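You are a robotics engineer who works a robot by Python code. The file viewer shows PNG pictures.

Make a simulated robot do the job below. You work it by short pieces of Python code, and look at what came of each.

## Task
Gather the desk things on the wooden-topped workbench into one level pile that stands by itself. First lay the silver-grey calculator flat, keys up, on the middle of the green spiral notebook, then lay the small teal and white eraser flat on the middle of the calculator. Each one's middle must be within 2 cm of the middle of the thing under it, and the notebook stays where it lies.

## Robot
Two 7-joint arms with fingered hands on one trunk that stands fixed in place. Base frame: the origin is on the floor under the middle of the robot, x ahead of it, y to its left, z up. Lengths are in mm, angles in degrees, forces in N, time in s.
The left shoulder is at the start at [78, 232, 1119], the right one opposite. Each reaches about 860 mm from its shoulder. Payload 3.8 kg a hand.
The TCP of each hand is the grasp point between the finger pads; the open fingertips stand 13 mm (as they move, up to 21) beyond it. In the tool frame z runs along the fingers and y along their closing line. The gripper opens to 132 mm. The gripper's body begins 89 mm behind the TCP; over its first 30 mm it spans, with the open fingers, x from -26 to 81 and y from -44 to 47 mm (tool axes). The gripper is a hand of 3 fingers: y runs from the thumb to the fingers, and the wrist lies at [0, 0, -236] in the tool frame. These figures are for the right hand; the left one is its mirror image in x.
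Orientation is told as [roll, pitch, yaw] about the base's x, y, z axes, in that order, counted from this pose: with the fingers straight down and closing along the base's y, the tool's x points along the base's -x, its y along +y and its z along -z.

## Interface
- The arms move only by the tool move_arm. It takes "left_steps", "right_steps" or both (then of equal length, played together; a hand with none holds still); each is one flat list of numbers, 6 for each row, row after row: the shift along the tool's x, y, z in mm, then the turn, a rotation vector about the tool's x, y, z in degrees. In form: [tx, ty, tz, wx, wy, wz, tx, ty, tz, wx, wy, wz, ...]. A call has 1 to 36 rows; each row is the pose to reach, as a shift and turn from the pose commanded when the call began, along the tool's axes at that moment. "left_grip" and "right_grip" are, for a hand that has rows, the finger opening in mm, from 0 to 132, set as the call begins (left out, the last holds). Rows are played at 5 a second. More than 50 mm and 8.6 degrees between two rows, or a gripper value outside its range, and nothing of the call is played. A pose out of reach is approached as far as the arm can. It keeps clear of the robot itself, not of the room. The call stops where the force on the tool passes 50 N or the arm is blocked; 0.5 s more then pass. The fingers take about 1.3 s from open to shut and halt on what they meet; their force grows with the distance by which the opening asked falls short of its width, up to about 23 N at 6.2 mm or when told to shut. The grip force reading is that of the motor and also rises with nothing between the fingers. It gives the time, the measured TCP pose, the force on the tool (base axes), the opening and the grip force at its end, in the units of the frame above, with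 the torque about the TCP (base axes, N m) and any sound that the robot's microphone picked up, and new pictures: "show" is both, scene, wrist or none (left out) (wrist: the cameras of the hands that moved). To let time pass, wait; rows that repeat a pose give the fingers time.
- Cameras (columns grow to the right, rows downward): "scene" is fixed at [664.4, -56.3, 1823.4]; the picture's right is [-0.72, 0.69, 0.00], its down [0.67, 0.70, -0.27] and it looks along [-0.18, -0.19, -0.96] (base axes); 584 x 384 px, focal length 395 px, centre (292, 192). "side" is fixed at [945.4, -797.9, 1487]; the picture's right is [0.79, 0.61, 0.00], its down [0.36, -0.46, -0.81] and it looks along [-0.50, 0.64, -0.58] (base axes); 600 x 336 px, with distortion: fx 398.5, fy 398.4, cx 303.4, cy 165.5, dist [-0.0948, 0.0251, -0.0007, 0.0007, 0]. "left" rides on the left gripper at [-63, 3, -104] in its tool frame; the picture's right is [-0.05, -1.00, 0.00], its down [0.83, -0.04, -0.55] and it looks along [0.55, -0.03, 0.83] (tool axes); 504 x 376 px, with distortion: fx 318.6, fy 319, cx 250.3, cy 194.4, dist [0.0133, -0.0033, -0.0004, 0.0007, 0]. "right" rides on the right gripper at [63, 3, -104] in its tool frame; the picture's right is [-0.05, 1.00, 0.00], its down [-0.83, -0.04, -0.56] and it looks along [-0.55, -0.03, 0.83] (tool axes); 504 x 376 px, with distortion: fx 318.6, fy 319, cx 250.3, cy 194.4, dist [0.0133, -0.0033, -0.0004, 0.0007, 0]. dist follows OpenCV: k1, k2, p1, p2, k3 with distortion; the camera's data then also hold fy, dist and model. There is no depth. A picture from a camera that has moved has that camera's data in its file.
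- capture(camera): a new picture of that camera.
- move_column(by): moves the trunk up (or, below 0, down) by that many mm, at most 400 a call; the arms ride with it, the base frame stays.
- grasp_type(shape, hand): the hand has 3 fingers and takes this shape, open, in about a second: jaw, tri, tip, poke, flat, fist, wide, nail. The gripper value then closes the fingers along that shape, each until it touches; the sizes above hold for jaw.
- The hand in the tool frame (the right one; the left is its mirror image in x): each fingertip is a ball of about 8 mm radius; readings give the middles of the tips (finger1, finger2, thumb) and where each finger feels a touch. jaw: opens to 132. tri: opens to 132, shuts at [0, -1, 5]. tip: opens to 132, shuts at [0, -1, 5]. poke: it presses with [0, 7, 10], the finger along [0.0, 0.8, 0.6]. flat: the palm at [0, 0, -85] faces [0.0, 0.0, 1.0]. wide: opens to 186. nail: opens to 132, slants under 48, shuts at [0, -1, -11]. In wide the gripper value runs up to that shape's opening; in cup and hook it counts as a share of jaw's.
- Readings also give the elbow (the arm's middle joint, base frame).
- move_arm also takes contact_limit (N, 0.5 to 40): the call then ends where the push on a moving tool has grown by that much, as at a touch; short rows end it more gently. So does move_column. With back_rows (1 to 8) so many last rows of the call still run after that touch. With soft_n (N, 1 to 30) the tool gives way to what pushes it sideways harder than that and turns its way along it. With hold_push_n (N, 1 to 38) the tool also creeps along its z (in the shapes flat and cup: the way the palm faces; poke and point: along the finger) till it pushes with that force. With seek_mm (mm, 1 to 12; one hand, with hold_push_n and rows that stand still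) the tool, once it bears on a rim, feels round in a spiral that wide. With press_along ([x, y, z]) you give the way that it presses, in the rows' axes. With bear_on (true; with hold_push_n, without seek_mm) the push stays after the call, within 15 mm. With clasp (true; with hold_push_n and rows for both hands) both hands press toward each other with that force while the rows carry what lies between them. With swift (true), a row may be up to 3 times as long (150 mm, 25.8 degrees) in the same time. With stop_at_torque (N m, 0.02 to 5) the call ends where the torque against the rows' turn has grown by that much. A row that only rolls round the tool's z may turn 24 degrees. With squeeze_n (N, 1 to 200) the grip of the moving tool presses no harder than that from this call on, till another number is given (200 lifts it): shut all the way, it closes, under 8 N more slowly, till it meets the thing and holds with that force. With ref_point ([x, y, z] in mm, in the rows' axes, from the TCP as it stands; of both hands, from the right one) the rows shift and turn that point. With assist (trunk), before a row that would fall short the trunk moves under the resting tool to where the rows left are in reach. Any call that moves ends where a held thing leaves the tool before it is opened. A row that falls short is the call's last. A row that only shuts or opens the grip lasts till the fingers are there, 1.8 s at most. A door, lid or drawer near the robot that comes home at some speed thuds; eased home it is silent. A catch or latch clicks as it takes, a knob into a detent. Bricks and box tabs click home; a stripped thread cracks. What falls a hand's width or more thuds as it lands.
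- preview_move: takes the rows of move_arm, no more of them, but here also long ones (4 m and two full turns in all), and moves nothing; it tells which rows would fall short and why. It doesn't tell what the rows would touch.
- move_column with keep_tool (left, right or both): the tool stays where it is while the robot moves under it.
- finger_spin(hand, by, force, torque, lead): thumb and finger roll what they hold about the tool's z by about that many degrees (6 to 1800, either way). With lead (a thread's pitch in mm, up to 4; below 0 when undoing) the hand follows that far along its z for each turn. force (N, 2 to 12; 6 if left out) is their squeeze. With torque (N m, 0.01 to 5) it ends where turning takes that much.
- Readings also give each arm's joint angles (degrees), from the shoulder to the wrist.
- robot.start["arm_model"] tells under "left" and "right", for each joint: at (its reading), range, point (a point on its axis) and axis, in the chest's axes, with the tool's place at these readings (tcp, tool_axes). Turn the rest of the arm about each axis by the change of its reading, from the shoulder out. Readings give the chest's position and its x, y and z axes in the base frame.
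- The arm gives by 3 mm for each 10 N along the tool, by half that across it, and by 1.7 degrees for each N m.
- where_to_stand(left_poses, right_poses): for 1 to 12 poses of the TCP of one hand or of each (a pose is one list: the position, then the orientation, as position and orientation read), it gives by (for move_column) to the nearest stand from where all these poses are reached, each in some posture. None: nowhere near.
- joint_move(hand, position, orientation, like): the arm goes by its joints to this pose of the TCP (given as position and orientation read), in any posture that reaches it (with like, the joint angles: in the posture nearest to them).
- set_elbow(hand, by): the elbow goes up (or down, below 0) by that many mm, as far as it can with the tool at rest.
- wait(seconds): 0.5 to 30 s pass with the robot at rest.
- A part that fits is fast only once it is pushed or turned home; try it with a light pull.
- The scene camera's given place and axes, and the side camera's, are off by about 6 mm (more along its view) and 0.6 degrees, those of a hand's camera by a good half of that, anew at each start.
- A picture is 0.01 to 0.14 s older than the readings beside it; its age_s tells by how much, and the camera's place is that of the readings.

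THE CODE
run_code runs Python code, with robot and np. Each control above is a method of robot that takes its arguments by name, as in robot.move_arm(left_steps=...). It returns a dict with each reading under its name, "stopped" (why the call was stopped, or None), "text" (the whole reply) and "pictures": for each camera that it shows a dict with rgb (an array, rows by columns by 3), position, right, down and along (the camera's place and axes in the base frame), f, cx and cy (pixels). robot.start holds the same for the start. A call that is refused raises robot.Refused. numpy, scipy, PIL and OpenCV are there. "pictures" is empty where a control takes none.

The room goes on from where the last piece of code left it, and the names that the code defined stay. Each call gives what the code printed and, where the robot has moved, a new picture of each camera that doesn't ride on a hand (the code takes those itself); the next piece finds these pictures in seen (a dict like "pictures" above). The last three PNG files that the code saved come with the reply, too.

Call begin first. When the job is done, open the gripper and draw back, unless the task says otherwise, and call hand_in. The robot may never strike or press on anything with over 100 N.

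Request:
begin()

```text
The code runs in /workdir/runs/start0.
t: 0.0
left_position: [506.0, 47.3, 1062.5]
left_orientation: [-0.1, -0.1, 0.1]
left_ft_force: [0.6, 0.4, 0.1]
left_wrist_torque: [-0.02, -0.01, -0.01]
left_width: 132.1
left_gripper_force: 0.1
left_shape: jaw
left_fingertips: [[-12.4, 74.2, 4.6], [11.6, 73.6, 4.2], [0.2, -74.5, 4.0]]
left_joint angles: [141.5, 48.5, -92.6, 84.3, -59.2, 90.3, -26.7]
left_elbow: [348.9, 301.9, 1281.5]
right_position: [329.5, -290.5, 1125.6]
right_orientation: [0.0, 0.0, 0.0]
right_ft_force: [-0.3, 0.0, -0.2]
right_wrist_torque: [-0.03, 0.0, 0.01]
right_width: 132.2
right_gripper_force: 0.0
right_shape: jaw
right_fingertips: [[12.4, 73.9, 4.8], [-12.3, 74.2, 5.1], [0.1, -74.4, 4.3]]
right_joint angles: [35.8, 135.8, 16.9, 115.3, -38.1, 92.7, 129.4]
right_elbow: [86.6, -465.0, 1322.2]
trunk travel left (down, up): [-400.0, 82.0]
chest position: [33.6, 0.6, 1100.3]
chest axes: [[0.9148, 0.0, -0.4039], [0.0, 1.0, 0.0], [0.4039, 0.0, 0.9148]]
at 0 s; pictures: scene, side
```

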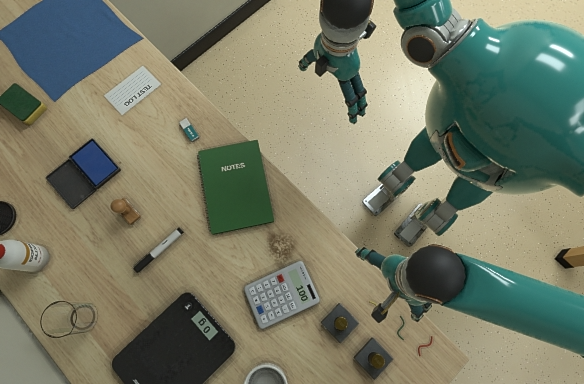

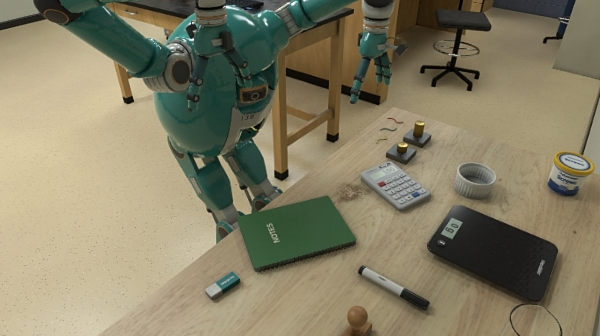

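```python
import numpy as np, cv2
from PIL import Image
print(robot.start.keys())
for k,p in robot.start['pictures'].items():
    print(k,{a:b for a,b in p.items() if a!='rgb'})
def save(p,name,s=2,crop=None):
    im=p['rgb']
    if crop: im=im[crop[1]:crop[3],crop[0]:crop[2]]
    im=cv2.resize(im,None,fx=s,fy=s,interpolation=cv2.INTER_CUBIC)
    Image.fromarray(im).save(name)
S0=robot.start['pictures']
save(S0['scene'],'a.png',3)
save(S0['side'],'b.png',3)
L=robot.capture(camera='left'); R=robot.capture(camera='right')
print(L.keys())
l=L['pictures']['left'];r=R['pictures']['right']
print({a:b for a,b in l.items() if a!='rgb'})
Image.fromarray(cv2.resize(np.hstack([l['rgb'],r['rgb']]),None,fx=1.7,fy=1.7,interpolation=cv2.INTER_CUBIC)).save('c.png')
print(robot.start['arm_model'])
```

```text
dict_keys(['stopped', 'text', 't', 'left_position', 'left_orientation', 'left_ft_force', 'left_wrist_torque', 'left_width', 'left_gripper_force', 'left_shape', 'left_fingertips', 'left_joint angles', 'left_elbow', 'right_position', 'right_orientation', 'right_ft_force', 'right_wrist_torque', 'right_width', 'right_gripper_force', 'right_shape', 'right_fingertips', 'right_joint angles', 'right_elbow', 'trunk travel left (down, up)', 'chest position', 'chest axes', 'pictures', 'arm_model'])
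scene {'position': array([ 664.4,  -56.3, 1823.4]), 'right': array([-0.7231,  0.6908,  0.    ]), 'down': array([ 0.6656,  0.6967, -0.2675]), 'along': array([-0.1848, -0.1934, -0.9636]), 'f': 394.7, 'cx': 292.0, 'cy': 192.0, 'age_s': 0.022}
right {'position': array([ 266.1, -287. , 1229. ]), 'right': array([ 5.160e-02,  9.987e-01, -9.000e-04]), 'down': array([ 0.83  , -0.0423,  0.5561]), 'along': array([ 0.5554, -0.0294, -0.831 ]), 'f': 318.6, 'cx': 250.3, 'cy': 194.4, 'fy': 319.0, 'dist': array([ 0.0133, -0.0033, -0.0004,  0.0007,  0.    ]), 'model': 'radial', 'age_s': 0.052}
left {'position': array([ 569.1,   51.8, 1166.4]), 'right': array([ 0.0537, -0.9986, -0.0015]), 'down': array([-0.8309, -0.0456,  0.5546]), 'along': array([-0.5539, -0.0285, -0.8321]), 'f': 318.6, 'cx': 250.3, 'cy': 194.4, 'fy': 319.0, 'dist': array([ 0.0133, -0.0033, -0.0004,  0.0007,  0.    ]), 'model': 'radial', 'age_s': 0.04}
side {'position': array([ 945.4, -797.9, 1487. ]), 'right': array([0.7922, 0.6102, 0.    ]), 'down': array([ 0.3563, -0.4625, -0.8119]), 'along': array([-0.4955,  0.6432, -0.5838]), 'f': 398.5, 'cx': 303.4, 'cy': 165.5, 'fy': 398.4, 'dist': array([-0.0948,  0.0251, -0.0007,  0.0007,  0.    ]), 'model': 'radial', 'age_s': 0.045}
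dict_keys(['stopped', 'text', 'taken', 'pictures'])
{'position': array([ 569.1,   51.8, 1166.4]), 'right': array([ 0.0537, -0.9986, -0.0015]), 'down': array([-0.8309, -0.0456,  0.5546]), 'along': array([-0.5539, -0.0285, -0.8321]), 'f': 318.6, 'cx': 250.3, 'cy': 194.4, 'fy': 319.0, 'dist': array([ 0.0133, -0.0033, -0.0004,  0.0007,  0.    ]), 'model': 'radial', 'age_s': 0.04}
{'left': {'at': [141.53, 48.53, -92.56, 84.34, -59.21, 90.34, -26.67], 'range': [[-66.0, 170.0], [-23.0, 147.0], [-147.0, 147.0], [2.0, 144.0], [-164.0, 164.0], [-115.0, 115.0], [-172.0, 172.0]], 'point': [[20.0, 173.9, 0.0], [32.7, 232.2, 34.7], [84.1, 261.1, 111.4], [214.6, 301.2, 293.5], [268.1, 227.7, 334.4], [350.8, 46.9, 372.4], [373.1, 46.9, 322.1]], 'axis': [[0.0, -0.9553, -0.2955], [-0.783, -0.1838, 0.5943], [-0.5313, -0.2993, -0.7926], [0.7677, 0.2254, -0.5998], [-0.4088, 0.8931, -0.1876], [0.8169, 0.4498, 0.3611], [-0.4045, 0.0003, 0.9146]], 'slides': [False, False, False, False, False, False, False], 'tcp': [446.4, 46.9, 156.2], 'tool_axes': [[-0.9146, -0.001, -0.4045], [-0.0008, 1.0, -0.0007], [0.4045, -0.0003, -0.9146]]}, 'right': {'at': [35.82, 135.8, 16.86, 115.31, -38.14, 92.71, 129.41], 'range': [[-66.0, 170.0], [-23.0, 147.0], [-147.0, 147.0], [2.0, 144.0], [-164.0, 164.0], [-115.0, 115.0], [-172.0, 172.0]], 'point': [[20.0, -173.9, 0.0], [31.9, -241.8, 3.7], [4.8, -311.8, 64.7], [-39.9, -464.5, 227.4], [26.0, -419.0, 286.8], [164.9, -290.6, 358.8], [187.2, -290.6, 308.5]], 'axis': [[0.0, -0.9553, 0.2955], [-0.8109, -0.1729, -0.5591], [-0.2803, -0.7239, 0.6304], [-0.7268, 0.589, 0.3532], [0.6867, 0.6342, 0.3554], [-0.5807, 0.7726, -0.2566], [0.4044, 0.0002, -0.9146]], 'slides': [False, False, False, False, False, False, False], 'tcp': [260.5, -290.6, 142.6], 'tool_axes': [[-0.9146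, 0.0, -0.4044], [-0.0001, 1.0, 0.0001], [0.4044, 0.0002, -0.9146]]}}
at 0 s; pictures: a.png, b.png, c.png
```

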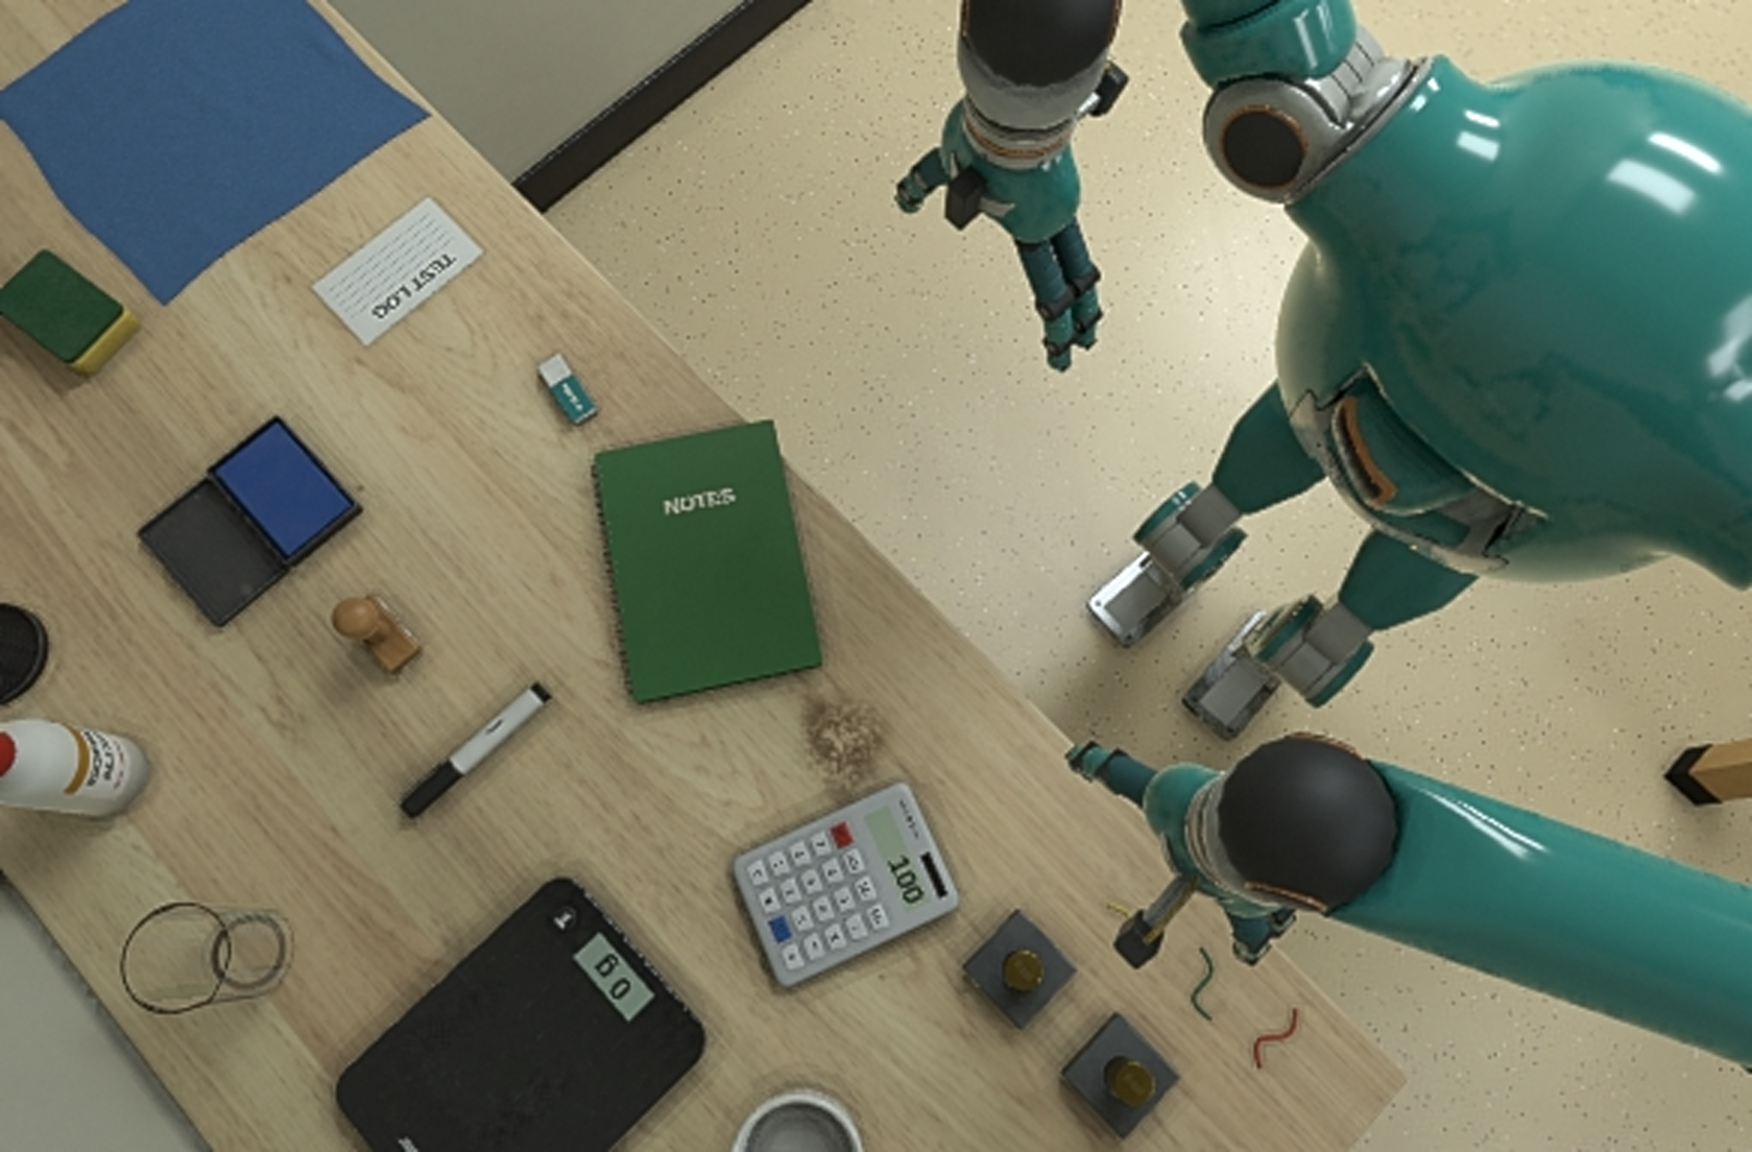

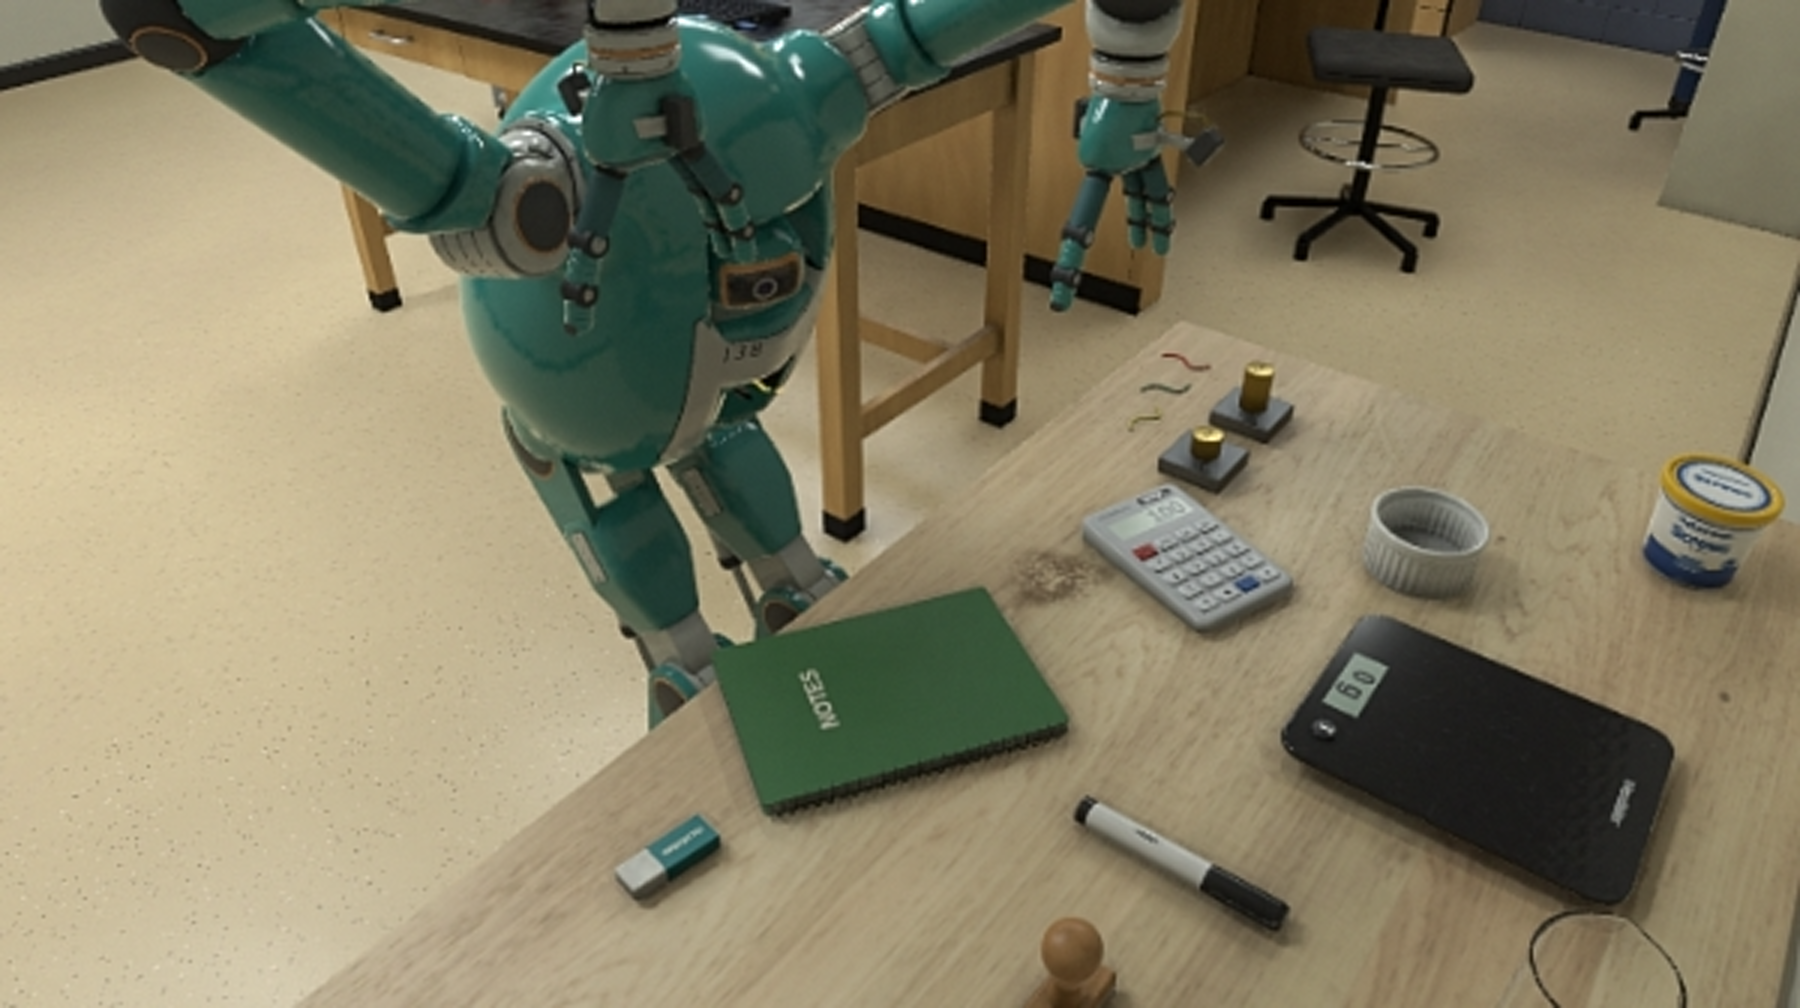

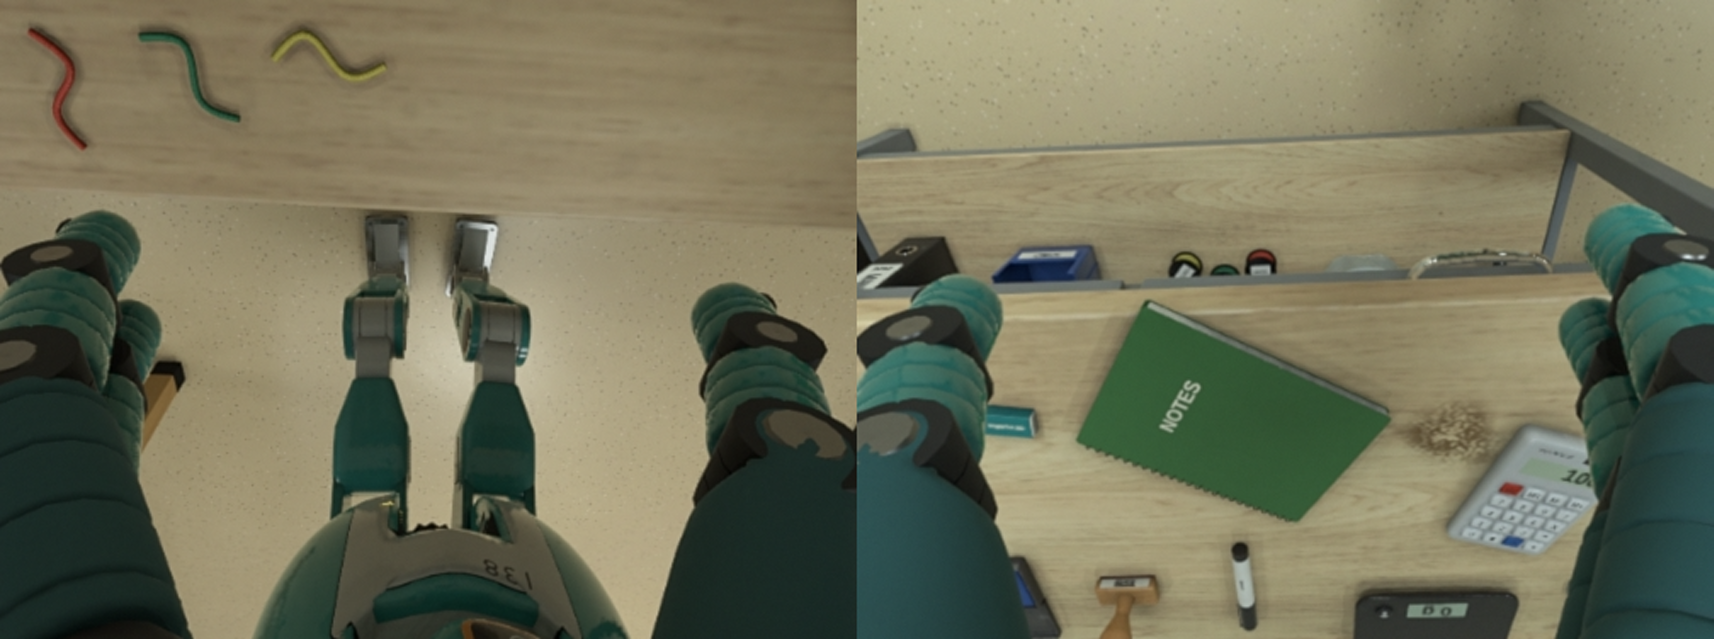

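```python
from scipy.spatial.transform import Rotation as Rot
def ray(p,u,v):
    K=np.array([[p['f'],0,p['cx']],[0,p.get('fy',p['f']),p['cy']],[0,0,1.]])
    d=np.array(p.get('dist',np.zeros(5)),float)
    x,y=cv2.undistortPoints(np.array([[[u,v]]],float),K,d)[0,0]
    r=x*np.array(p['right'])+y*np.array(p['down'])+np.array(p['along'])
    return np.array(p['position'],float),r/np.linalg.norm(r)
def proj(p,X):
    X=np.atleast_2d(X).astype(float)
    K=np.array([[p['f'],0,p['cx']],[0,p.get('fy',p['f']),p['cy']],[0,0,1.]])
    d=np.array(p.get('dist',np.zeros(5)),float)
    M=np.array([p['right'],p['down'],p['along']])
    Y=(X-p['position'])@M.T
    return cv2.projectPoints(Y,np.zeros(3),np.zeros(3),K,d)[0][:,0]
def tri(obs):
    A=np.zeros((3,3));b=np.zeros(3);rs=[]
    for p,u,v in obs:
        o,d=ray(p,u,v);M=np.eye(3)-np.outer(d,d);A+=M;b+=M@o;rs.append((o,M))
    X=np.linalg.solve(A,b)
    return X.round(1),[round(float(np.linalg.norm(M@(X-o))),1) for o,M in rs]
def onz(p,u,v,z):
    o,d=ray(p,u,v);return o+d*(z-o[2])/d[2]
def un(u,v,s,ox=0,oy=0): return ((u+.5)/s-.5+ox,(v+.5)/s-.5+oy)
sc,sd=S0['scene'],S0['side']
pts={'nb1':((773,421),(712,652),(1147,304)),'nb2':((821,663),(986,588),(1388,417)),'nb3':((637,702),(1067,722),(1297,521)),'nb4':((597,455),(765,806),(1077,440)),
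'red':((841,835),(1144,552),(1511,489)),'blue':((780,929),(1247,583),(1513,541)),'er':((567,388),(668,852),None)}
for k,(a,b,c) in pts.items():
    o=[(sc,*un(*a,3)),(sd,*un(*b,3))]
    print(k,tri(o),end=' ')
    if c: print(tri(o+[(r,*un(c[0]-857,c[1],1.7))]))
print()
save(sc,'a.png',8,(225,245,375,384))
save(sd,'b.png',8,(340,110,480,230))
```

```text
nb1 (array([ 459.1, -396.1,  911.1]), [0.1, 0.1]) (array([ 456.6, -394.3,  906.8]), [3.7, 1.1, 3.2])
nb2 (array([ 569.8, -219.3,  909.1]), [0.5, 0.5]) (array([ 569. , -218.8,  907.6]), [0.9, 1.1, 0.9])
nb3 (array([ 692.1, -297.2,  907.2]), [2.0, 2.0]) (array([ 692.4, -296.9,  908.1]), [1.7, 2.5, 0.9])
nb4 (array([ 583.8, -474. ,  911.7]), [0.5, 0.5]) (array([ 582.2, -473.9,  908.3]), [2.1, 1.5, 1.8])
red (array([ 647.2, -112.6,  913.3]), [1.5, 1.5]) (array([ 647.5, -112.3,  915.2]), [1.1, 2.5, 1.9])
blue (array([726.2, -94.4, 910. ]), [1.6, 1.6]) (array([726.5, -94.4, 911.5]), [1.3, 2.2, 1.2])
er (array([ 563.7, -535.9,  913.9]), [0.3, 0.3])
at 0 s; pictures: a.png, b.png
```

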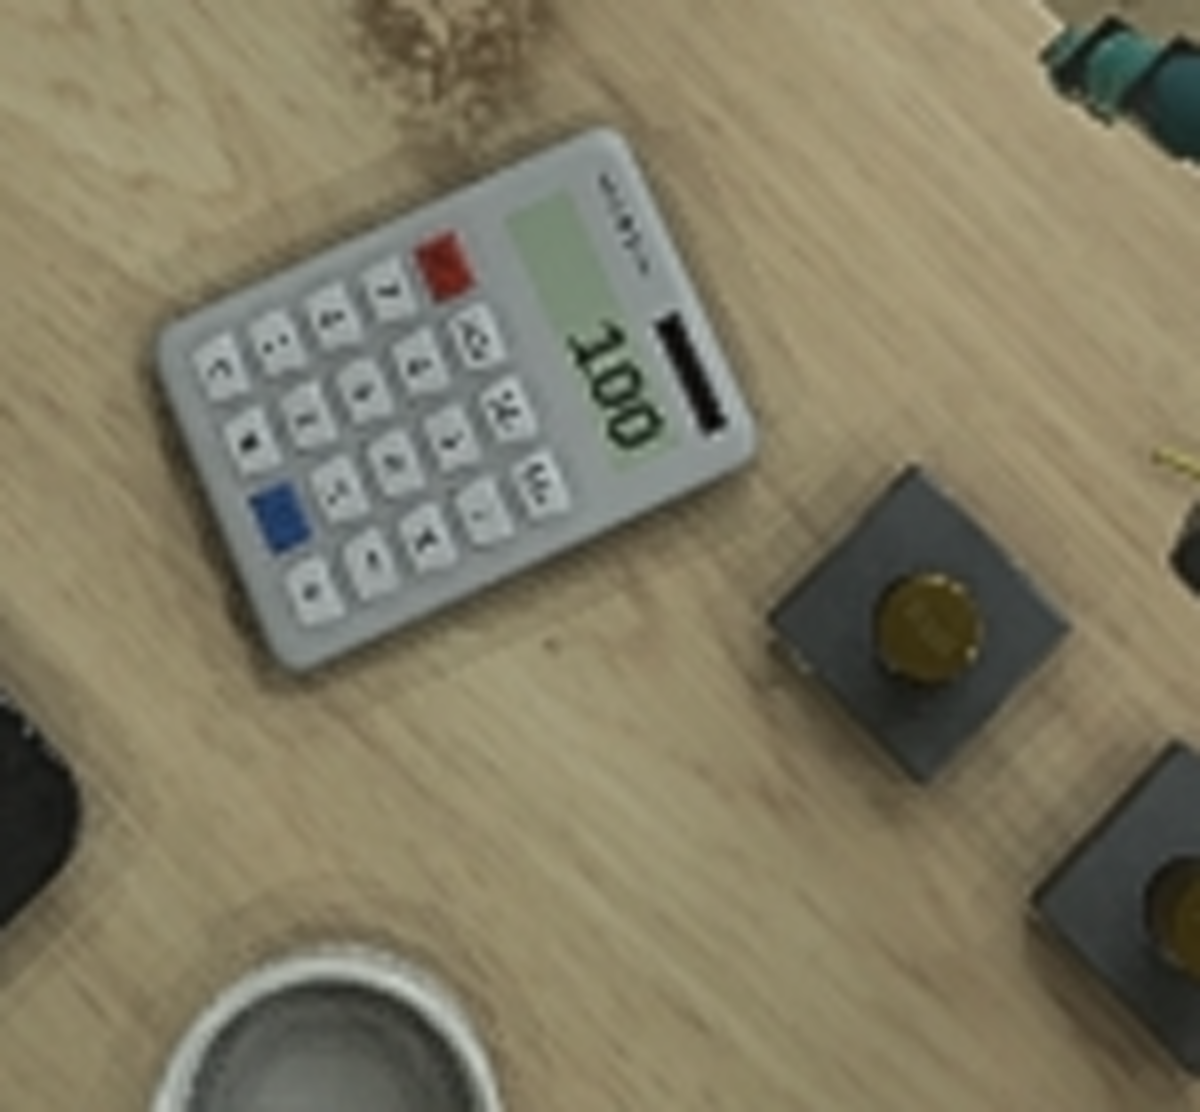

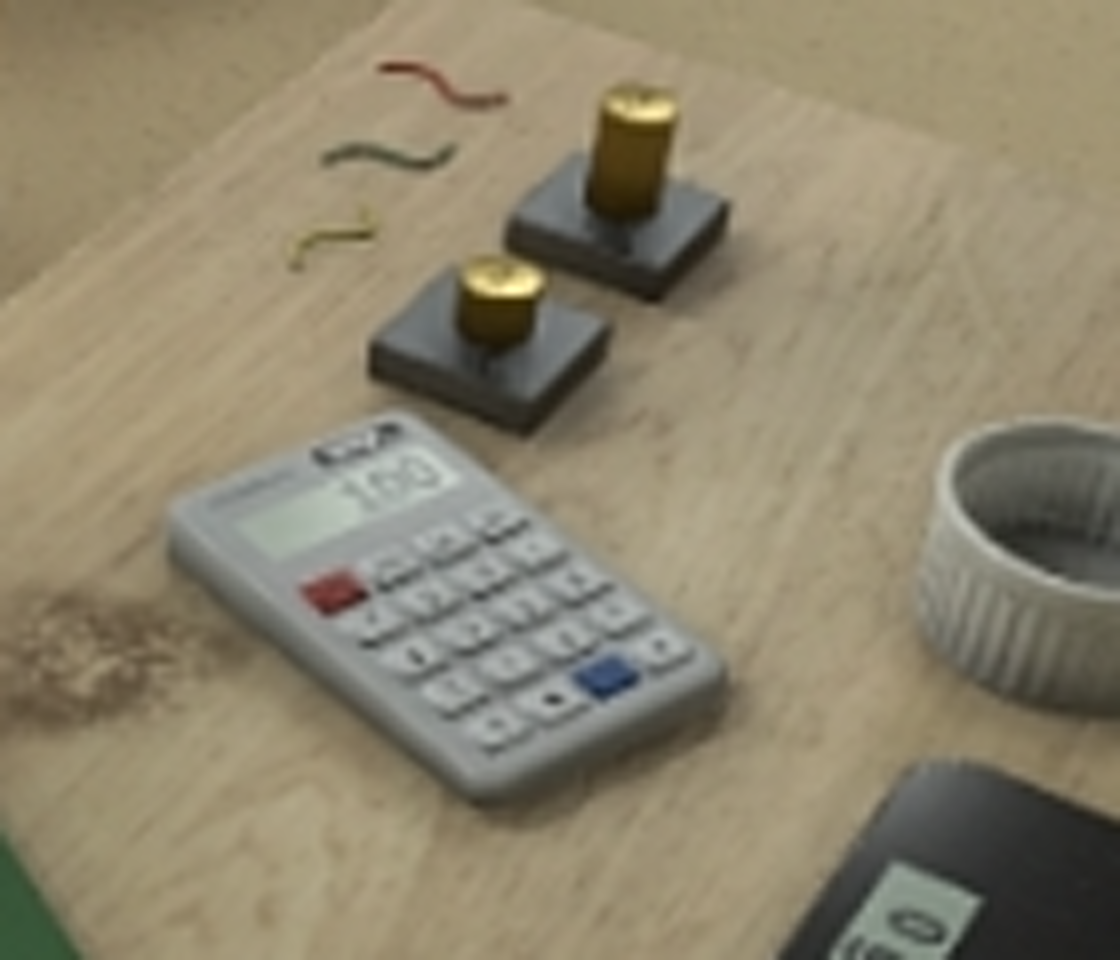

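```python
C=np.array([onz(sc,*un(u,v,8,225,245),908) for u,v in [(150,335),(615,115),(768,450),(290,682)]])
print(C.round(1),C.mean(0))
for i in range(4):
    d=C[(i+1)%4]-C[i];print(np.linalg.norm(d).round(1),np.degrees(np.arctan2(d[1],d[0])).round(1))
NB=np.array([onz(sc,*un(*pts[k][0],3),908) for k in ['nb1','nb2','nb3','nb4']]);print(NB.round(1),NB.mean(0))
for i in range(4):
    d=NB[(i+1)%4]-NB[i];print(np.linalg.norm(d).round(1),np.degrees(np.arctan2(d[1],d[0])).round(1))
# wires (table height)
print(tri([(sc,*un(1297,1012,3)),(sd,*un(1163,355,3)),]),tri([(sc,*un(1258,1066,3)),(sd,*un(1208,367,3)),]))
print(tri([(sc,*un(1258,1066,3)),(sd,*un(1208,367,3)),(l,*un(30,32,1.7))]),tri([(sc,*un(1297,1012,3)),(sd,*un(1163,355,3)),(l,*un(84,147,1.7))]))
print('brass',tri([(sc,*un(928,625,8,225,245)),(sd,*un(502,277,8,340,110))]))
print('plate',[onz(sc,*un(u,v,8,225,245),908).round() for u,v in [(770,622),(912,468),(1070,628),(922,782)]])
save(sc,'a.png',12,(165,105,225,165))
save(sd,'b.png',12,(190,255,270,315))
```

```text
[[ 721.1 -156.   908. ]
 [ 583.5 -109.6  908. ]
 [ 617.1  -13.4  908. ]
 [ 755.1  -60.4  908. ]] [669.1852952  -84.83339622 908.        ]
145.3 161.4
101.9 70.7
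145.8 -18.8
101.5 -109.6
[[ 458.3 -397.3  908. ]
 [ 569.2 -219.7  908. ]
 [ 694.  -296.1  908. ]
 [ 583.8 -475.4  908. ]] [ 576.32440501 -347.1389452   908.        ]
209.4 58.0
146.3 -31.5
210.4 -121.6
147.8 148.1
(array([492.3, 213.5, 892.5]), [0.4, 0.4]) (array([541.1, 217.9, 893.4]), [0.2, 0.2])
(array([538.9, 221.1, 892.9]), [3.5, 1.8, 4.9]) (array([490.2, 214.8, 892.6]), [2.2, 2.1, 3.9])
brass (array([619. ,  47.4, 930.4]), [0.1, 0.1])
plate [array([649.,  19., 908.]), array([591.,  18., 908.]), array([590.,  78., 908.]), array([648.,  77., 908.])]
at 0 s; pictures: a.png, b.png
```

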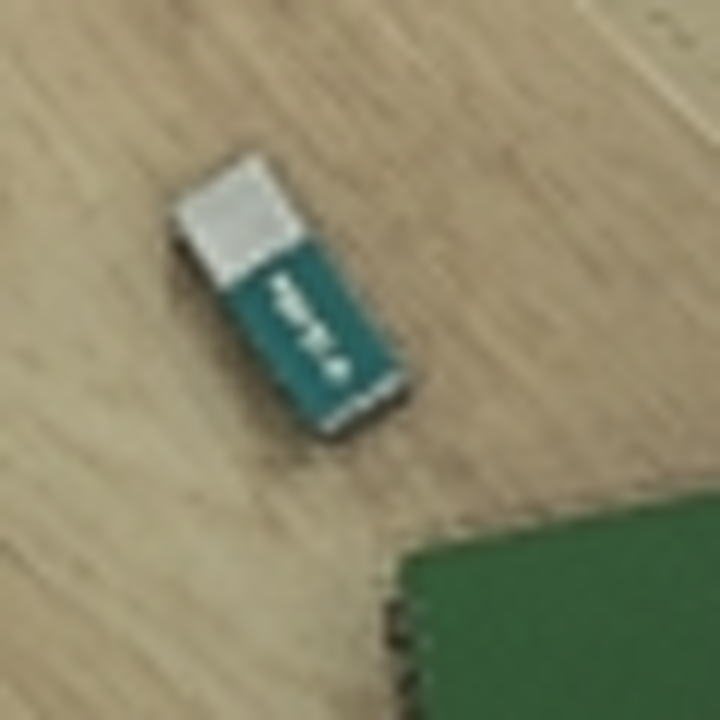

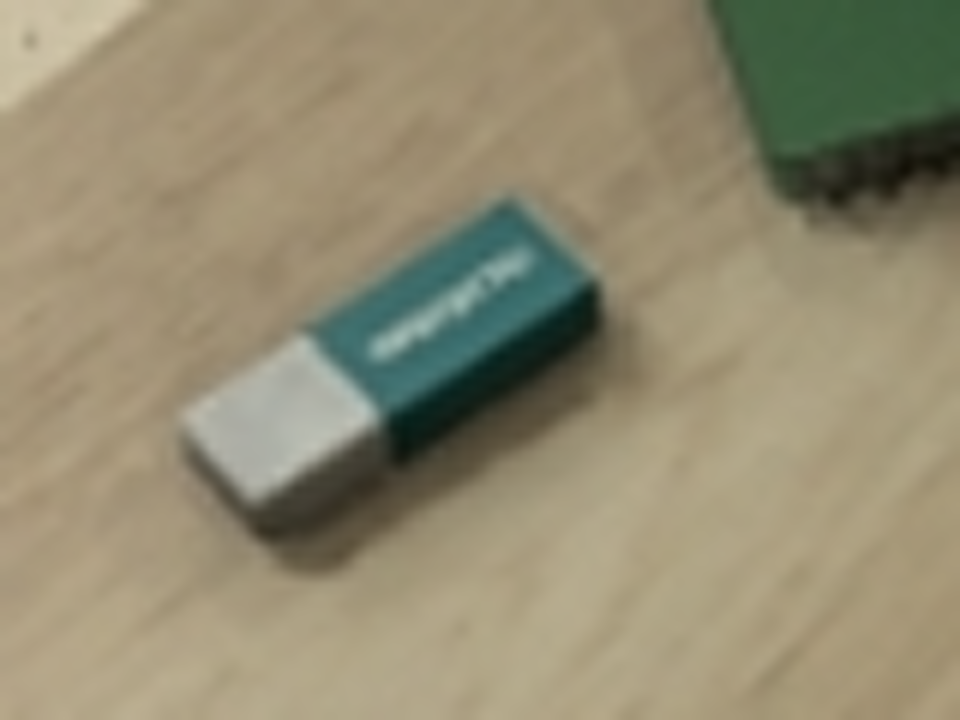

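```python
E=np.array([onz(sc,*un(u,v,12,165,105),908) for u,v in [(172,208),(257,152),(408,378),(322,434)]])
print(E.round(1),E.mean(0))
for i in range(4):
    d=E[(i+1)%4]-E[i];print(np.linalg.norm(d).round(1),np.degrees(np.arctan2(d[1],d[0])).round(1))
R0=np.diag([-1.,1,-1])
def Rm(o): return Rot.from_euler('xyz',o,degrees=True).as_matrix()@R0
st=dict(robot.start)
def upd(res):
    for k,v in res.items():
        if k not in('pictures',): st[k]=v
    return res
def rows_to(hand,pos,ori,step=30,astep=6,nmin=1):
    p0=np.array(st[hand+'_position'],float);Rc=Rm(st[hand+'_orientation'])
    t=Rc.T@(np.array(pos,float)-p0); w=Rot.from_matrix(Rc.T@Rm(ori)).as_rotvec(degrees=True)
    n=int(max(nmin,np.ceil(np.linalg.norm(t)/step),np.ceil(np.linalg.norm(w)/astep)))
    return [list(np.r_[t,w]*(i+1)/n) for i in range(n)]
def flat(rows): return [float(x) for r_ in rows for x in r_]
def brief(hand='right'):
    print('t',st['t'],'stop',st.get('stopped'),{k:st.get(hand+'_'+k) for k in['position','orientation','ft_force','wrist_torque','width','gripper_force']})
def go(hand,pos,ori,step=30,astep=6,nmin=1,hold=0,grip=None,**kw):
    rows=rows_to(hand,pos,ori,step,astep,nmin); rows+= [rows[-1]]*hold
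    a={hand+'_steps':flat(rows)}
    if grip is not None:a[hand+'_grip']=grip
    res=upd(robot.move_arm(**a,**kw)); brief(hand); return res
for poses in ([[669,-85,905,0,0,-18.7],[669,-85,1000,0,0,-18.7]],[[576,-347,920,0,0,58],[576,-347,1000,0,0,58]],[[564,-537,905,0,0,-10]],[[564,-537,905,0,0,100]],[[564,-537,905,0,0,-80]]):
    print(poses,robot.where_to_stand(right_poses=poses)['text'])
print(robot.preview_move(right_steps=flat(rows_to('right',[669,-85,905],[0,0,-18.7])))['text'])
print(robot.preview_move(right_steps=flat(rows_to('right',[576,-347,920],[0,0,58])))['text'])
print(robot.preview_move(left_steps=flat(rows_to('left',[400,330,1100],[0,0,0])))['text'])
```

```text
[[ 568.7 -571.1  908. ]
 [ 547.4 -568.7  908. ]
 [ 557.7 -507.   908. ]
 [ 578.7 -509.7  908. ]] [ 563.11324913 -539.11852013  908.        ]
21.4 173.6
62.6 80.6
21.2 -7.3
62.2 -99.3
[[669, -85, 905, 0, 0, -18.7], [669, -85, 1000, 0, 0, -18.7]] by: None
[[576, -347, 920, 0, 0, 58], [576, -347, 1000, 0, 0, 58]] by: 0.0
[[564, -537, 905, 0, 0, -10]] by: 0.0
[[564, -537, 905, 0, 0, 100]] by: 0.0
[[564, -537, 905, 0, 0, -80]] by: 0.0
right hand would fall short: row 8, 9, 10, 11, 12, 13, 14, 15, 16 (row 8: joint 2 at its end (1 is at the shoulder); short by 20.0 mm and 1.0 degrees; another posture of the arm reaches the last pose; with assist the robot looks for a place from which the rows are in reach)
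right fingertips at the last pose, as now bent (base frame): [[681.0, -11.0, 901.0], [704.0, -19.0, 901.0], [645.0, -156.0, 902.0]]
every row is in reach
right fingertips at the last pose, as now bent (base frame): [[507.0, -318.0, 916.0], [520.0, -298.0, 916.0], [640.0, -387.0, 917.0]]
every row is in reach
left fingertips at the last pose, as now bent (base frame): [[411.0, 404.0, 1097.0], [387.0, 404.0, 1097.0], [399.0, 255.0, 1097.0]]
at 0 s; pictures: scene, side
```

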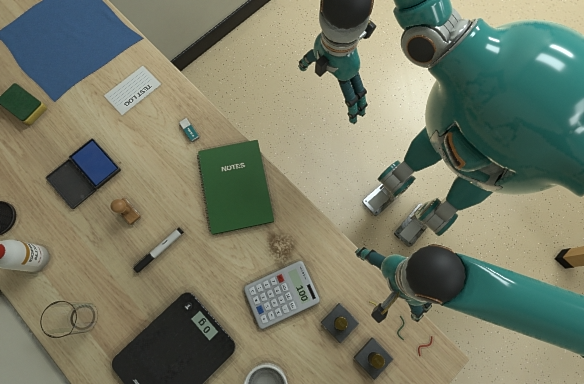

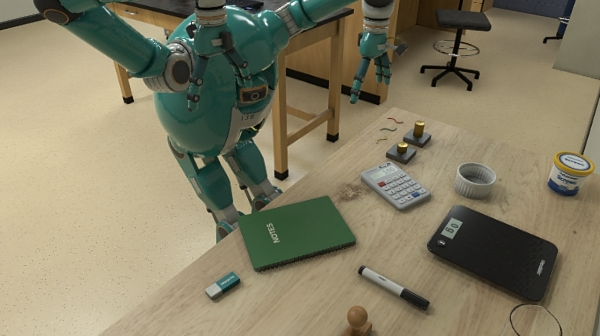

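```python
for hand in ['right','left']:
  for yaw in [-18.7,161.3]:
    for z in [905,930,960,1000]:
        print(hand,yaw,z,robot.where_to_stand(**{hand+'_poses':[[669,-85,z,0,0,yaw]]})['text'])
for p in [-5,-10,-20]:
    print(p,robot.where_to_stand(right_poses=[[669,-85,1000,0,p,-18.7]])['text'])
am=robot.start['arm_model']
def fk(hand,q,cp=None,ca=None):
    m=am[hand];cp=np.array(st['chest position'] if cp is None else cp);ca=np.array(st['chest axes'] if ca is None else ca)
    T=np.eye(4);P=[]
    for i in range(7):
        a=np.array(m['axis'][i]);a/=np.linalg.norm(a);p=np.array(m['point'][i])
        P.append(T[:3,:3]@p+T[:3,3])
        Ri=Rot.from_rotvec(a*np.radians(q[i]-m['at'][i])).as_matrix()
        Ti=np.eye(4);Ti[:3,:3]=Ri;Ti[:3,3]=p-Ri@p;T=T@Ti
    pos=T[:3,:3]@np.array(m['tcp'])+T[:3,3];Rt=T[:3,:3]@np.array(m['tool_axes']).T
    return cp+ca.T@pos,ca.T@Rt,cp+np.array(P)@ca
print(fk('right',st['right_joint angles']))
```

```text
right -18.7 905 by: None
right -18.7 930 by: None
right -18.7 960 by: None
right -18.7 1000 by: None
right 161.3 905 by: None
right 161.3 930 by: None
right 161.3 960 by: None
right 161.3 1000 by: None
left -18.7 905 by: None
left -18.7 930 by: None
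left -18.7 960 by: None
left -18.7 1000 by: None
left 161.3 905 by: None
left 161.3 930 by: None
left 161.3 960 by: None
left 161.3 1000 by: None
-5 by: None
-10 by: None
-20 by: 0.0
(array([ 329.47395939, -289.75130121, 1125.62154287]), array([[-1.00001314e+00, -5.38684498e-04,  5.04703365e-04],
       [-4.87255829e-04,  9.99999521e-01,  8.98007015e-04],
       [-5.05141050e-04,  8.29619256e-04, -1.00001287e+00]]), array([[  51.896     , -173.3       , 1092.222     ],
       [  64.26966829, -241.20122723, 1090.79905151],
       [  64.13214243, -311.19843245, 1157.55050637],
       [  88.98556005, -463.88165896, 1324.45361074],
       [ 173.24219396, -418.35943226, 1352.20106594],
       [ 329.35015178, -289.91629545, 1362.01408956],
       [ 329.43218332, -289.87787364, 1306.9926902 ]]))
at 0 s; pictures: scene, side
```

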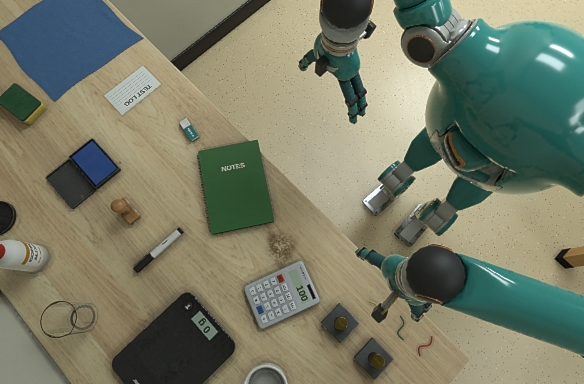

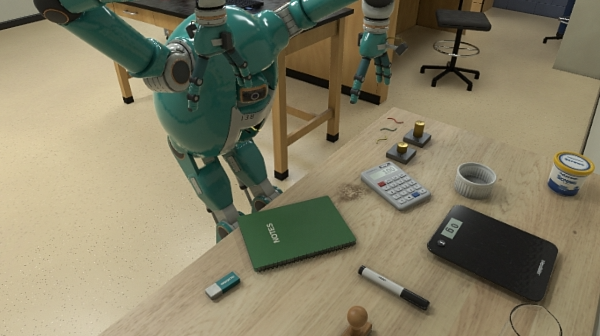

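```python
res=go('left',[400,330,1100],[0,0,0],step=35)
print(res['text'])
for p in [-4,-7,-10,-13]:
  for z in [905,950,990]:
    print(p,z,robot.where_to_stand(right_poses=[[669,-85,z,0,p,-18.7]])['text'])
from scipy.optimize import least_squares
def ik(hand,pos,ori,q0,w=0.02):
    rg=np.array(am[hand]['range'])
    def f(q):
        p,R_,P=fk(hand,q)
        return np.r_[p-pos,3*Rot.from_matrix(R_.T@Rm(ori)).as_rotvec(degrees=True),w*(q-q0)]
    s=least_squares(f,np.clip(q0,rg[:,0]+3.1,rg[:,1]-3.1),bounds=(rg[:,0]+3,rg[:,1]-3))
    return s.x.round(1),np.abs(s.fun[:6]).max().round(1),fk(hand,s.x)[2][3].round()
for q0 in ([90,60,0,40,0,70,0],[120,30,-60,40,0,70,0],[120,30,60,40,-60,70,0],st['right_joint angles']):
  for p in [0,-8]:
    print(p,ik('right',[669,-85,905],[0,p,-18.7],np.array(q0,float)),ik('right',[576,-347,920],[0,p,58],np.array(q0,float)))
```

```text
t 2.3 stop None {'position': [398.5, 328.2, 1102.8], 'orientation': [-0.2, -0.2, 0.1], 'ft_force': [1.1, 0.4, 0.8], 'wrist_torque': [-0.01, 0.03, 0.0], 'width': 132.1, 'gripper_force': 0.2}
t: 2.3
left_position: [398.5, 328.2, 1102.8]
left_orientation: [-0.2, -0.2, 0.1]
left_ft_force: [1.1, 0.4, 0.8]
left_wrist_torque: [-0.01, 0.03, 0.0]
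left_width: 132.1
left_gripper_force: 0.2
left_shape: jaw
left_fingertips: [[-12.4, 74.2, 4.6], [11.6, 73.6, 4.2], [0.2, -74.5, 4.0]]
left_joint angles: [144.3, 98.2, -89.8, 111.0, -60.6, 105.9, -44.4]
left_elbow: [178.0, 514.3, 1240.8]
right_position: [329.5, -290.4, 1125.7]
right_orientation: [0.0, 0.0, 0.0]
right_ft_force: [0.0, 0.3, 1.0]
right_wrist_torque: [-0.03, 0.0, 0.02]
right_width: 132.2
right_gripper_force: 0.0
right_shape: jaw
right_fingertips: [[12.4, 73.9, 4.8], [-12.3, 74.2, 5.1], [0.1, -74.4, 4.3]]
right_joint angles: [35.9, 135.8, 16.9, 115.3, -38.1, 92.8, 129.4]
right_elbow: [88.2, -465.2, 1320.2]
left joints allow a turn about the tool's z of: [130.0, -220.0]
trunk travel left (down, up): [-400.0, 82.0]
chest position: [33.7, 0.6, 1100.0]
chest axes: [[0.9145, 0.0, -0.4046], [0.0, 1.0, 0.0], [0.4046, 0.0, 0.9145]]
-4 905 by: None
-4 950 by: None
-4 990 by: None
-7 905 by: None
-7 950 by: None
-7 990 by: None
-10 905 by: -100.0
-10 950 by: None
-10 990 by: None
-13 905 by: 0.0
-13 950 by: 0.0
-13 990 by: None
0 (array([117.3,  28.2, -82.4,  35.7, -80.9,  90. , 141.2]), np.float64(0.0), array([ 402., -220., 1137.])) (array([ 92.3,  71.9, -53.5,  80.3, -91.2,  99.2,  61.6]), np.float64(0.0), array([ 306., -467., 1109.]))
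-8 (array([114. ,  34.3, -75.9,  53.2, -93.3,  87.6, 152.4]), np.float64(0.0), array([ 402., -258., 1130.])) (array([ 87.1,  75.8, -48.6,  83.3, -87.3,  92.8,  60.2]), np.float64(0.0), array([ 285., -485., 1105.]))
0 (array([ 130.1,   24.3, -130.3,   35.5,  -34.7,   77.2,  133.1]), np.float64(0.0), array([ 393., -192., 1184.])) (array([ 123.9,   75.7, -104.7,   80.7,  -69.3,   78.5,   58.1]), np.float64(0.0), array([ 300., -451., 1205.]))
-8 (array([ 139.6,   24.5, -144. ,   52.7,  -28.1,   60.8,  137. ]), np.float64(0.0), array([ 377., -187., 1233.])) (array([119.2,  81.1, -98.5,  83.9, -68.1,  73.9,  56.1]), np.float64(0.0), array([ 279., -474., 1194.]))
0 (array([ 117.3,   -2.5,   11.5,    5. ,  161. ,   92.8, -169. ]), np.float64(166.1), array([ 368.,  -86., 1123.])) (array([  81. ,   62.8,  -29.5,   79.7, -105.8,  112. ,   59.6]), np.float64(0.0), array([ 316., -451., 1052.]))
-8 (array([ 116. ,   -5. ,    2.5,    5. ,  161. ,   90.2, -169. ]), np.float64(150.4), array([ 361.,  -72., 1112.])) (array([  73.2,   60.4,  -15.7,   82.5, -108.4,  112. ,   57.5]), np.float64(0.0), array([ 303., -456., 1022.]))
0 (array([-63. , 144. ,  86.4,  95.9, -81.6,  44.3, 159.2]), np.float64(88.0), array([ 283., -440., 1180.])) (array([-63. , 144. ,  86. ,  70.3, -73.1,  82.4,  55.1]), np.float64(3.2), array([ 283., -440., 1180.]))
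-8 (array([-63. , 144. ,  86.3,  98.2, -89.9,  43.2, 163.6]), np.float64(85.0), array([ 283., -440., 1180.])) (array([-45.8, 144. ,  56.1,  71.9, -51.4,  67.8,  46.5]), np.float64(0.0), array([ 273., -433., 1222.]))
at 2 s; pictures: scene, side
```

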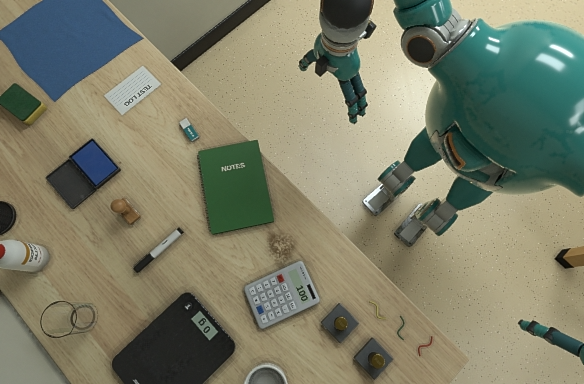

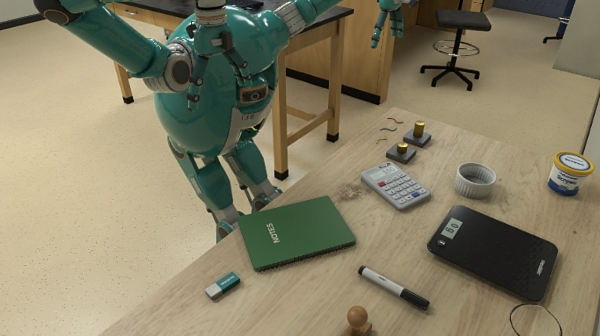

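```python
q,e,el=ik('right',[570,-130,1070],[0,-5,-18.7],np.array([125,40,-105,60,-55,85,135.]));print(q,e,el)
res=upd(robot.joint_move(hand='right',position=[570,-130,1070],orientation=[0,-5,-18.7],like=[float(x) for x in q]))
print(res['text'])
for p in [0,-5,-8]:
    print(p,robot.preview_move(right_steps=flat(rows_to('right',[669,-85,960],[0,p,-18.7])))['text'])
    print(p,robot.preview_move(right_steps=flat(rows_to('right',[669,-85,910],[0,p,-18.7])))['text'])
r1=robot.capture(camera='right')['pictures']['right'];save(r1,'a.png',3)
```

```text
[ 145.5   53.8 -105.    77.7  -59.6   86.8  156.5] 0.0 [ 332. -327. 1295.]
t: 6.6
left_position: [398.8, 327.7, 1102.7]
left_orientation: [0.0, 0.0, 0.1]
left_ft_force: [-0.4, -0.2, -1.0]
left_wrist_torque: [-0.02, -0.01, -0.01]
left_width: 132.1
left_gripper_force: 0.1
left_shape: jaw
left_fingertips: [[-12.4, 74.2, 4.6], [11.6, 73.6, 4.2], [0.2, -74.5, 4.0]]
left_joint angles: [146.3, 98.0, -91.9, 110.9, -60.4, 105.8, -44.4]
left_elbow: [179.2, 511.2, 1245.9]
right_position: [569.9, -130.3, 1071.5]
right_orientation: [0.2, -4.9, -18.7]
right_ft_force: [-0.3, -0.4, -0.2]
right_wrist_torque: [0.02, 0.03, -0.01]
right_width: 132.2
right_gripper_force: 0.1
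right_shape: jaw
right_fingertips: [[12.4, 73.9, 4.8], [-12.3, 74.2, 5.1], [0.1, -74.4, 4.3]]
right_joint angles: [144.4, 54.1, -102.8, 77.6, -60.9, 87.9, 157.1]
right_elbow: [334.9, -330.9, 1290.4]
trunk travel left (down, up): [-400.0, 82.0]
chest position: [32.6, 0.5, 1099.7]
chest axes: [[0.9137, 0.0, -0.4064], [0.0, 1.0, 0.0001], [0.4064, -0.0001, 0.9137]]
0 every row is in reach
right fingertips at the last pose, as now bent (base frame): [[682.0, -11.0, 953.0], [704.0, -19.0, 953.0], [645.0, -156.0, 955.0]]
0 every row is in reach
right fingertips at the last pose, as now bent (base frame): [[682.0, -11.0, 903.0], [704.0, -19.0, 903.0], [645.0, -156.0, 905.0]]
-5 every row is in reach
right fingertips at the last pose, as now bent (base frame): [[682.0, -11.0, 952.0], [705.0, -19.0, 954.0], [645.0, -156.0, 955.0]]
-5 every row is in reach
right fingertips at the last pose, as now bent (base frame): [[682.0, -12.0, 902.0], [705.0, -19.0, 904.0], [646.0, -157.0, 905.0]]
-8 every row is in reach
right fingertips at the last pose, as now bent (base frame): [[682.0, -11.0, 952.0], [705.0, -19.0, 955.0], [646.0, -156.0, 955.0]]
-8 every row is in reach
right fingertips at the last pose, as now bent (base frame): [[682.0, -12.0, 902.0], [705.0, -19.0, 905.0], [646.0, -157.0, 905.0]]
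at 7 s; pictures: scene, side, a.png
```

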